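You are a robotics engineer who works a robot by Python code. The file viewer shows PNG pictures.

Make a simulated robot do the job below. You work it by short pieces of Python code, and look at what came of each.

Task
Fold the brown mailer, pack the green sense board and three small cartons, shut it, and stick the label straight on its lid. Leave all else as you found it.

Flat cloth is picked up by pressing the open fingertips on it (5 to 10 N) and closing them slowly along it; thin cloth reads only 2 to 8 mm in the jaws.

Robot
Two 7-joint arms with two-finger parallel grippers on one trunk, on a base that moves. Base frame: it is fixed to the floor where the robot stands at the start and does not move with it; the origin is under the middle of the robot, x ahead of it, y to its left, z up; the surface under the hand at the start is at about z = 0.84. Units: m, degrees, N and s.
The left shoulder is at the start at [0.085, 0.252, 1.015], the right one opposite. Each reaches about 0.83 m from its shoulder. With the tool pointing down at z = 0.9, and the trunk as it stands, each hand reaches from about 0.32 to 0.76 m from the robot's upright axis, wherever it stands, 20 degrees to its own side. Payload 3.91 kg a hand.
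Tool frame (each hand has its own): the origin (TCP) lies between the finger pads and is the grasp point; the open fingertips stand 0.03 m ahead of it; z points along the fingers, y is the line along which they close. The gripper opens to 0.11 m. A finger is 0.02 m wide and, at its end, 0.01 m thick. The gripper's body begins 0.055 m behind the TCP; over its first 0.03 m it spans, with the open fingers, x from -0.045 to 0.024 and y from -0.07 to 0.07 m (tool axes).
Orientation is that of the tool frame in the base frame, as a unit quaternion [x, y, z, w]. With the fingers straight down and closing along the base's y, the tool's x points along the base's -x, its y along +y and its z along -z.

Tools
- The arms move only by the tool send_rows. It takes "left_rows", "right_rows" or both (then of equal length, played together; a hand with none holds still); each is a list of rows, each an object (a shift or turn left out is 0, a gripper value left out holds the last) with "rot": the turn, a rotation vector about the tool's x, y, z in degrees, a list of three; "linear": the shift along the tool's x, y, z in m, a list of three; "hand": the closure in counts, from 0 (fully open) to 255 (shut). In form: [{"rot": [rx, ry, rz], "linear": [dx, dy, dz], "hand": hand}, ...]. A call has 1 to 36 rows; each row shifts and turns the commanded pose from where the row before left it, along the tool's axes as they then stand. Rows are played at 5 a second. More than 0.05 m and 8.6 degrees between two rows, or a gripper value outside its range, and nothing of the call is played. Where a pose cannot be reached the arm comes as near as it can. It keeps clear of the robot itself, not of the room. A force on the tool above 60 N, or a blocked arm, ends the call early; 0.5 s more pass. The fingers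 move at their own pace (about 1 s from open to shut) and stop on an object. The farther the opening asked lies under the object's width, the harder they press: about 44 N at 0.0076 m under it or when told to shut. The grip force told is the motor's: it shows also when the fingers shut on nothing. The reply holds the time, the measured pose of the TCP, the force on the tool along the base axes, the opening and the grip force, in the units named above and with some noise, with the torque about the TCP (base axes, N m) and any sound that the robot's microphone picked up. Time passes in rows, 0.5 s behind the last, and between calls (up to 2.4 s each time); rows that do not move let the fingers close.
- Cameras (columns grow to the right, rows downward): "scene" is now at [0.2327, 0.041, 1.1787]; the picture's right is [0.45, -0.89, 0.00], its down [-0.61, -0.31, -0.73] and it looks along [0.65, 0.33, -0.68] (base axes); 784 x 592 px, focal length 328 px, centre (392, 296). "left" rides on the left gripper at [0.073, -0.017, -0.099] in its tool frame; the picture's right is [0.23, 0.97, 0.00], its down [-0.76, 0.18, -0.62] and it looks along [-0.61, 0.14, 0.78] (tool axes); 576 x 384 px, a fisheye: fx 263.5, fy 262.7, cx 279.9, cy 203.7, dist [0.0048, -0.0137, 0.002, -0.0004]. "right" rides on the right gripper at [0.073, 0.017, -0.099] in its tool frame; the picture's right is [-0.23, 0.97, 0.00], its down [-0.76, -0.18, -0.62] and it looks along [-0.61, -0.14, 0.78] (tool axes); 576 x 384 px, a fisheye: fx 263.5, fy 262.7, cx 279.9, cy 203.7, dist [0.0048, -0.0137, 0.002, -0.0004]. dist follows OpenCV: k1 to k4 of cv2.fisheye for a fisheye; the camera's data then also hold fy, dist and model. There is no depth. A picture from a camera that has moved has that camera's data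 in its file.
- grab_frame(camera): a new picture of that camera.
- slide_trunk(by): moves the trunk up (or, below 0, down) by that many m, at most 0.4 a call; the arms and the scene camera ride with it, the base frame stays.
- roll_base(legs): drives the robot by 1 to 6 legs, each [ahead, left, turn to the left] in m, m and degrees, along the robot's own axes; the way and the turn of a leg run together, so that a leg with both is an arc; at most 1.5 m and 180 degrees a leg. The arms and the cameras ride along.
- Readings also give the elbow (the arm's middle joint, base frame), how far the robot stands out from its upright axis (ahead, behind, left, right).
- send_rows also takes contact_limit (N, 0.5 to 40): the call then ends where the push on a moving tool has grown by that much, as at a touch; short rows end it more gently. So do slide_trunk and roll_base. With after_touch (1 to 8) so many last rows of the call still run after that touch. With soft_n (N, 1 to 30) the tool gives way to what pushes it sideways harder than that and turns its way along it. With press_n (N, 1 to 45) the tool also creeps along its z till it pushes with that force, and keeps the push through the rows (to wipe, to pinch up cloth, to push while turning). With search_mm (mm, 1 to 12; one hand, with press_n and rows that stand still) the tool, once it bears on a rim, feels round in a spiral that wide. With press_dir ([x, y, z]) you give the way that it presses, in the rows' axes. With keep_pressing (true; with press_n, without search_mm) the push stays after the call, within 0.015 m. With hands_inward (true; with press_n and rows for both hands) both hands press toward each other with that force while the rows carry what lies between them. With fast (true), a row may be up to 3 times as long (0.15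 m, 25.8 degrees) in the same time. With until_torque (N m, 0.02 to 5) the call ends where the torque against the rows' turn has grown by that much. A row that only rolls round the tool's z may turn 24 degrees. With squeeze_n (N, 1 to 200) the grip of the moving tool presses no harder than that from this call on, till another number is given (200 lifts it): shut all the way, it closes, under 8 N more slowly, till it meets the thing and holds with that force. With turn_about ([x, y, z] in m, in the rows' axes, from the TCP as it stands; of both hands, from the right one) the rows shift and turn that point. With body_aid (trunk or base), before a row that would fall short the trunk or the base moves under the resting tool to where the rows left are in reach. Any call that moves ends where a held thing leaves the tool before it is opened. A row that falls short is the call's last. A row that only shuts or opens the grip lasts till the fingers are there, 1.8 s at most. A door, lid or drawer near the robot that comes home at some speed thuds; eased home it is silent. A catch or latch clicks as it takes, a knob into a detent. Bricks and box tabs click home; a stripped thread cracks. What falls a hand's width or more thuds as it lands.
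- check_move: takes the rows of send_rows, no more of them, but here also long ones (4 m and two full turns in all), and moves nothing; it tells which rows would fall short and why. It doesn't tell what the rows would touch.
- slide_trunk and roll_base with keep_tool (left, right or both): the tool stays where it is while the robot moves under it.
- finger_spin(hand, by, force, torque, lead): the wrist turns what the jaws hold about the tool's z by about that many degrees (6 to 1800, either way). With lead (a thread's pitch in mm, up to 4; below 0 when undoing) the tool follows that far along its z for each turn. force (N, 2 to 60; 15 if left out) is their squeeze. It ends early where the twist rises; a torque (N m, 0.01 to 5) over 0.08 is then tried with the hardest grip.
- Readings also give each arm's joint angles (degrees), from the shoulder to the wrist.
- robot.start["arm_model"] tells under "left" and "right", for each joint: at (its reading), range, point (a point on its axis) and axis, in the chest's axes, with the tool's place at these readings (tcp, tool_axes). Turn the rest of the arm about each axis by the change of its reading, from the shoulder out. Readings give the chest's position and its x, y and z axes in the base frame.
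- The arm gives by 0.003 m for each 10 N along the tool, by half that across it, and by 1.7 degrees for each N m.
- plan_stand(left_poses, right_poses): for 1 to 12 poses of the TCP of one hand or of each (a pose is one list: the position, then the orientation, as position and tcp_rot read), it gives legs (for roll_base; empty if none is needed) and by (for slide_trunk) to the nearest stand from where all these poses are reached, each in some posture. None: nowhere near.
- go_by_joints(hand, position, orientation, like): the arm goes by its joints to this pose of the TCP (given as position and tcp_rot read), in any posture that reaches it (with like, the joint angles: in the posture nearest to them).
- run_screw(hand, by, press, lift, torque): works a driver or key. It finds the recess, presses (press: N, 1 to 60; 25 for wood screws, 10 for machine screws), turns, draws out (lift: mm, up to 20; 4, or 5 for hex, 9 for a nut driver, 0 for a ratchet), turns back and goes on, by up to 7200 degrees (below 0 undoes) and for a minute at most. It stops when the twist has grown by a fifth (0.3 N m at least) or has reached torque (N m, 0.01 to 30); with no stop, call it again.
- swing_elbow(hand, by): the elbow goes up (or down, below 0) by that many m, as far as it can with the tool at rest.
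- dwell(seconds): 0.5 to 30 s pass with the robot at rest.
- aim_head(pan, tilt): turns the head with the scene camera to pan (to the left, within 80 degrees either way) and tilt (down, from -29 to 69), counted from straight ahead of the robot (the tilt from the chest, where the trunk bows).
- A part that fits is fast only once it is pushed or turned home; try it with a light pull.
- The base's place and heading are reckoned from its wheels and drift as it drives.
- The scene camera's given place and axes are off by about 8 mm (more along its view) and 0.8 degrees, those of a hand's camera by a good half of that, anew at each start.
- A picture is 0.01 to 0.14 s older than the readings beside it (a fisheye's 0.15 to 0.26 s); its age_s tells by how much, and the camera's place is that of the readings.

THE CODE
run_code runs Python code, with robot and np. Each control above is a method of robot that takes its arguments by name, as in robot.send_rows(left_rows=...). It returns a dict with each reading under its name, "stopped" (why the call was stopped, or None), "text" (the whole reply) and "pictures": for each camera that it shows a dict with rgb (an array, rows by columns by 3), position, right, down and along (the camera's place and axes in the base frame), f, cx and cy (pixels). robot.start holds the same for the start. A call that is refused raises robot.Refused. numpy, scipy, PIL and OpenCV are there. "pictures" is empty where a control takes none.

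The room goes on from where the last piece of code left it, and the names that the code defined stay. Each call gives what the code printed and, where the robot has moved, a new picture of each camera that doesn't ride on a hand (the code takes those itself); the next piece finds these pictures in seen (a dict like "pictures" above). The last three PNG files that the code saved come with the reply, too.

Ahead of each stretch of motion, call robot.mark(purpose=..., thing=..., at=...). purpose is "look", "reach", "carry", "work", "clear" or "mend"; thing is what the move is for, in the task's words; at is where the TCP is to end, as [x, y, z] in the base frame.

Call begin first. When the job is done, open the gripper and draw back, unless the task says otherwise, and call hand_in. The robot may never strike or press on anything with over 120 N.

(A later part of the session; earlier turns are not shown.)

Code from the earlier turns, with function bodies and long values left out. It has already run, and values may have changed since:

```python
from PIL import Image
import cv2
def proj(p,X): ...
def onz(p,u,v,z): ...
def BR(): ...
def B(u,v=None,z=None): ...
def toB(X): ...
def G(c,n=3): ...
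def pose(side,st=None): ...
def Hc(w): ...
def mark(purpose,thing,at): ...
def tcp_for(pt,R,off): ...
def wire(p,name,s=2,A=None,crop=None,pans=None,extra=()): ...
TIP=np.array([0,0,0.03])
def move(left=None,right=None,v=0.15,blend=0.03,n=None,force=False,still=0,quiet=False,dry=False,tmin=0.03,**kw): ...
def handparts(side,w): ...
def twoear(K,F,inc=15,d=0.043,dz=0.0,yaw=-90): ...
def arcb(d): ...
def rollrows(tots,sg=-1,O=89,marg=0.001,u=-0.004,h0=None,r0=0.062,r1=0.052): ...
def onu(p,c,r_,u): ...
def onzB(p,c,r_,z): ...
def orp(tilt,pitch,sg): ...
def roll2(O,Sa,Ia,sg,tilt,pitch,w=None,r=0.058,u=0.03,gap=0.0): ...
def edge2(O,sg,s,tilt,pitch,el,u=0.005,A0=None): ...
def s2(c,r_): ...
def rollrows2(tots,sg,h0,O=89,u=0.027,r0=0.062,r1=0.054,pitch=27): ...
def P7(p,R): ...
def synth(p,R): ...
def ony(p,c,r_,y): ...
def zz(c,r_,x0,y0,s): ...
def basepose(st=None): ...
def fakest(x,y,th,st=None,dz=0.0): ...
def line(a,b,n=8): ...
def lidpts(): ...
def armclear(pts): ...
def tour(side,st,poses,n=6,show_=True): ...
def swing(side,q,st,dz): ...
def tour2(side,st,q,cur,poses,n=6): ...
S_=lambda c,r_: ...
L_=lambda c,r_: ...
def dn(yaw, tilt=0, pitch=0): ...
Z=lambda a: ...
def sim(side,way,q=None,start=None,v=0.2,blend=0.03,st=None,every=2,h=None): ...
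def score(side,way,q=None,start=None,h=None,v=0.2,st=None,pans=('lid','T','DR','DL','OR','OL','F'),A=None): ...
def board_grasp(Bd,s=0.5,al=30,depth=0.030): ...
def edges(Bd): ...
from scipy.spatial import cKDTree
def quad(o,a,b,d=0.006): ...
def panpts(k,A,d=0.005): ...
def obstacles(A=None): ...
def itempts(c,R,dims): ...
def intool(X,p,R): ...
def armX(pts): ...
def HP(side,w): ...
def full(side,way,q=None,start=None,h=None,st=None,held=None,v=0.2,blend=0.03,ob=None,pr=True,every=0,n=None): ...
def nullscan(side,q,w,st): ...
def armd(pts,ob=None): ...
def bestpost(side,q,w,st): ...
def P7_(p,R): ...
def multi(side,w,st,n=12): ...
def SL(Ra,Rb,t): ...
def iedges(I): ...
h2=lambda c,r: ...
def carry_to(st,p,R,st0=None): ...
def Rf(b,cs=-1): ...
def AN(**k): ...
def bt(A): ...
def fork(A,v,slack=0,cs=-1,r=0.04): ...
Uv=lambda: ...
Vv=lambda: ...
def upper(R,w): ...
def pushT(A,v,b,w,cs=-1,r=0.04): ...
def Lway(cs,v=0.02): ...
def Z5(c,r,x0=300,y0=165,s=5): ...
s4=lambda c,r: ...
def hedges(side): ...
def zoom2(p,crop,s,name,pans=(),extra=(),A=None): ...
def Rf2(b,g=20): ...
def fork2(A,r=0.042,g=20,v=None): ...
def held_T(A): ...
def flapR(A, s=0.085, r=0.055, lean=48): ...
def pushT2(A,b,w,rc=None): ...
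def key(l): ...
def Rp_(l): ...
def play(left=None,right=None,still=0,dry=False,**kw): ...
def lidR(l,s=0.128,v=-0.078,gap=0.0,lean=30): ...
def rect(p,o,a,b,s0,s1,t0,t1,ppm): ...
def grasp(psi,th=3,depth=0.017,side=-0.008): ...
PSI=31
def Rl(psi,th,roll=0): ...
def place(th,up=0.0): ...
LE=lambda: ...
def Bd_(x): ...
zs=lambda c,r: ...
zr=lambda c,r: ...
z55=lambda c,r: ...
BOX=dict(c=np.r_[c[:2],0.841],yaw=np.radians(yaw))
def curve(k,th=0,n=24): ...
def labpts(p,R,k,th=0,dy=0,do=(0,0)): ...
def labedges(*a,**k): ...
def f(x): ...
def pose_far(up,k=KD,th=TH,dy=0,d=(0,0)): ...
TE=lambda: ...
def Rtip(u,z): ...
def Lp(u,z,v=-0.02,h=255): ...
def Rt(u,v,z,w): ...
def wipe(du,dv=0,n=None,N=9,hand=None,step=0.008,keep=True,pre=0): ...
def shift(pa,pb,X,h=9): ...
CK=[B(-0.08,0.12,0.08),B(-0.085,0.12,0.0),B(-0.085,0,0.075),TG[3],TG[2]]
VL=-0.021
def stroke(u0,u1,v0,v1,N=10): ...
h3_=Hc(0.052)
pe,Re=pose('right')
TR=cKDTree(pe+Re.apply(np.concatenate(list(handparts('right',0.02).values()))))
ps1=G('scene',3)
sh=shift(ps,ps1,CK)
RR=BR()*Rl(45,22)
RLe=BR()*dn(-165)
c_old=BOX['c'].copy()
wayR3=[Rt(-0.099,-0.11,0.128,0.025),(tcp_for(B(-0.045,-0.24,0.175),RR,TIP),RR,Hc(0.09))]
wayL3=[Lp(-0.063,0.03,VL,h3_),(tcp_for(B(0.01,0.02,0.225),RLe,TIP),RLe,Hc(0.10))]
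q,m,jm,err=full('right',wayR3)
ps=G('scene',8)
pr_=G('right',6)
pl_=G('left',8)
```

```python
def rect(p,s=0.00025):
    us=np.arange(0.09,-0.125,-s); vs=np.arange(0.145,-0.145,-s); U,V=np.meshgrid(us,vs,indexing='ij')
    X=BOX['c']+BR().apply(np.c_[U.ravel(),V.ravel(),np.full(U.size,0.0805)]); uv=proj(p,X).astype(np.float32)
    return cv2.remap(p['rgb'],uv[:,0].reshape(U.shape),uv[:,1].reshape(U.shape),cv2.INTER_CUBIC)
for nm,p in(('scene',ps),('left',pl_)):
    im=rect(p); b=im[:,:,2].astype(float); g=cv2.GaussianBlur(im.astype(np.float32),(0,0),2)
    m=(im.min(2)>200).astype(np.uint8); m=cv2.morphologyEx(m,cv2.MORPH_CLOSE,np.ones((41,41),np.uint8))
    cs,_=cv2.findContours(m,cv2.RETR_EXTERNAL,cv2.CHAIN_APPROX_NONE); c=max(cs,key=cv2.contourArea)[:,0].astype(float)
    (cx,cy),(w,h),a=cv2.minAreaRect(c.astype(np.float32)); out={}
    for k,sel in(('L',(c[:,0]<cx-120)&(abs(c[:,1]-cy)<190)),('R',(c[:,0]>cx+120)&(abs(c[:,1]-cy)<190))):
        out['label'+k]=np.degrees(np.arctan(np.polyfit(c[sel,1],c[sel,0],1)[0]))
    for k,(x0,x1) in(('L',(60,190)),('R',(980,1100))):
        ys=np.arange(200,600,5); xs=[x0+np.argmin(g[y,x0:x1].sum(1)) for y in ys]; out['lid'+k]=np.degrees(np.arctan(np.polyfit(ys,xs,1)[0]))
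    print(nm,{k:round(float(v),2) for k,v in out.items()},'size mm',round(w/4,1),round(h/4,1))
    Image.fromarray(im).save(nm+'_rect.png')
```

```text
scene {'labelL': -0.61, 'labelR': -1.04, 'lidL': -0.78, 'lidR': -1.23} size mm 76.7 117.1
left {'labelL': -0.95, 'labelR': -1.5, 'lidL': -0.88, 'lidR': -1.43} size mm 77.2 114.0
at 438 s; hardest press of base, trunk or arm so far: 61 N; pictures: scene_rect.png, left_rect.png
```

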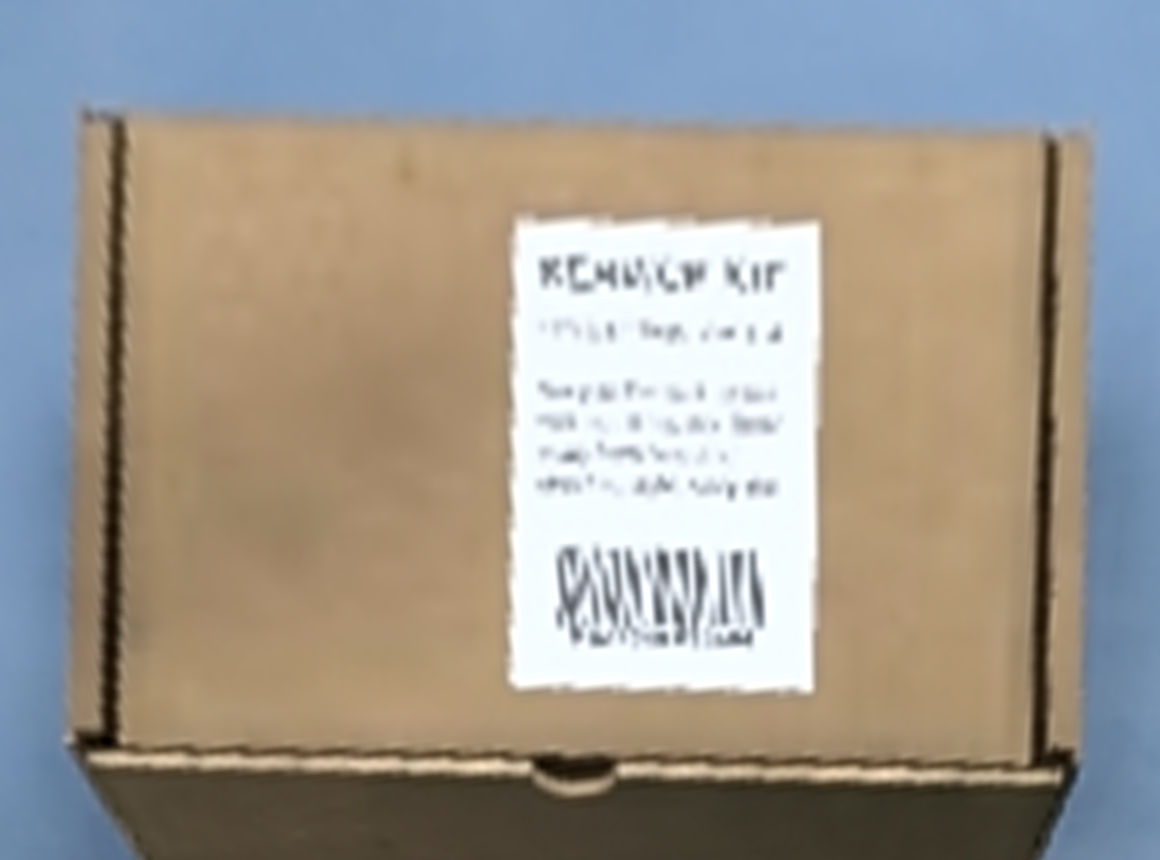

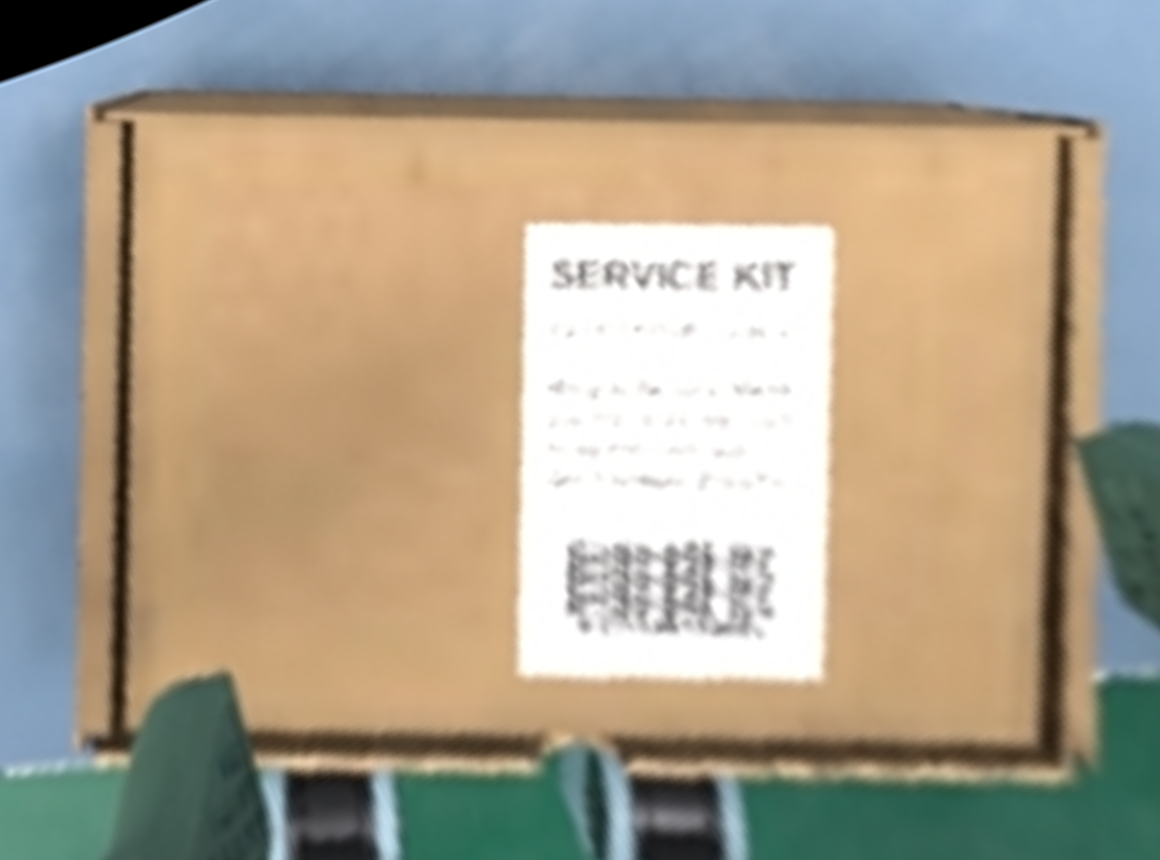

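Request:
hand_in()

```text
Handed in.
```

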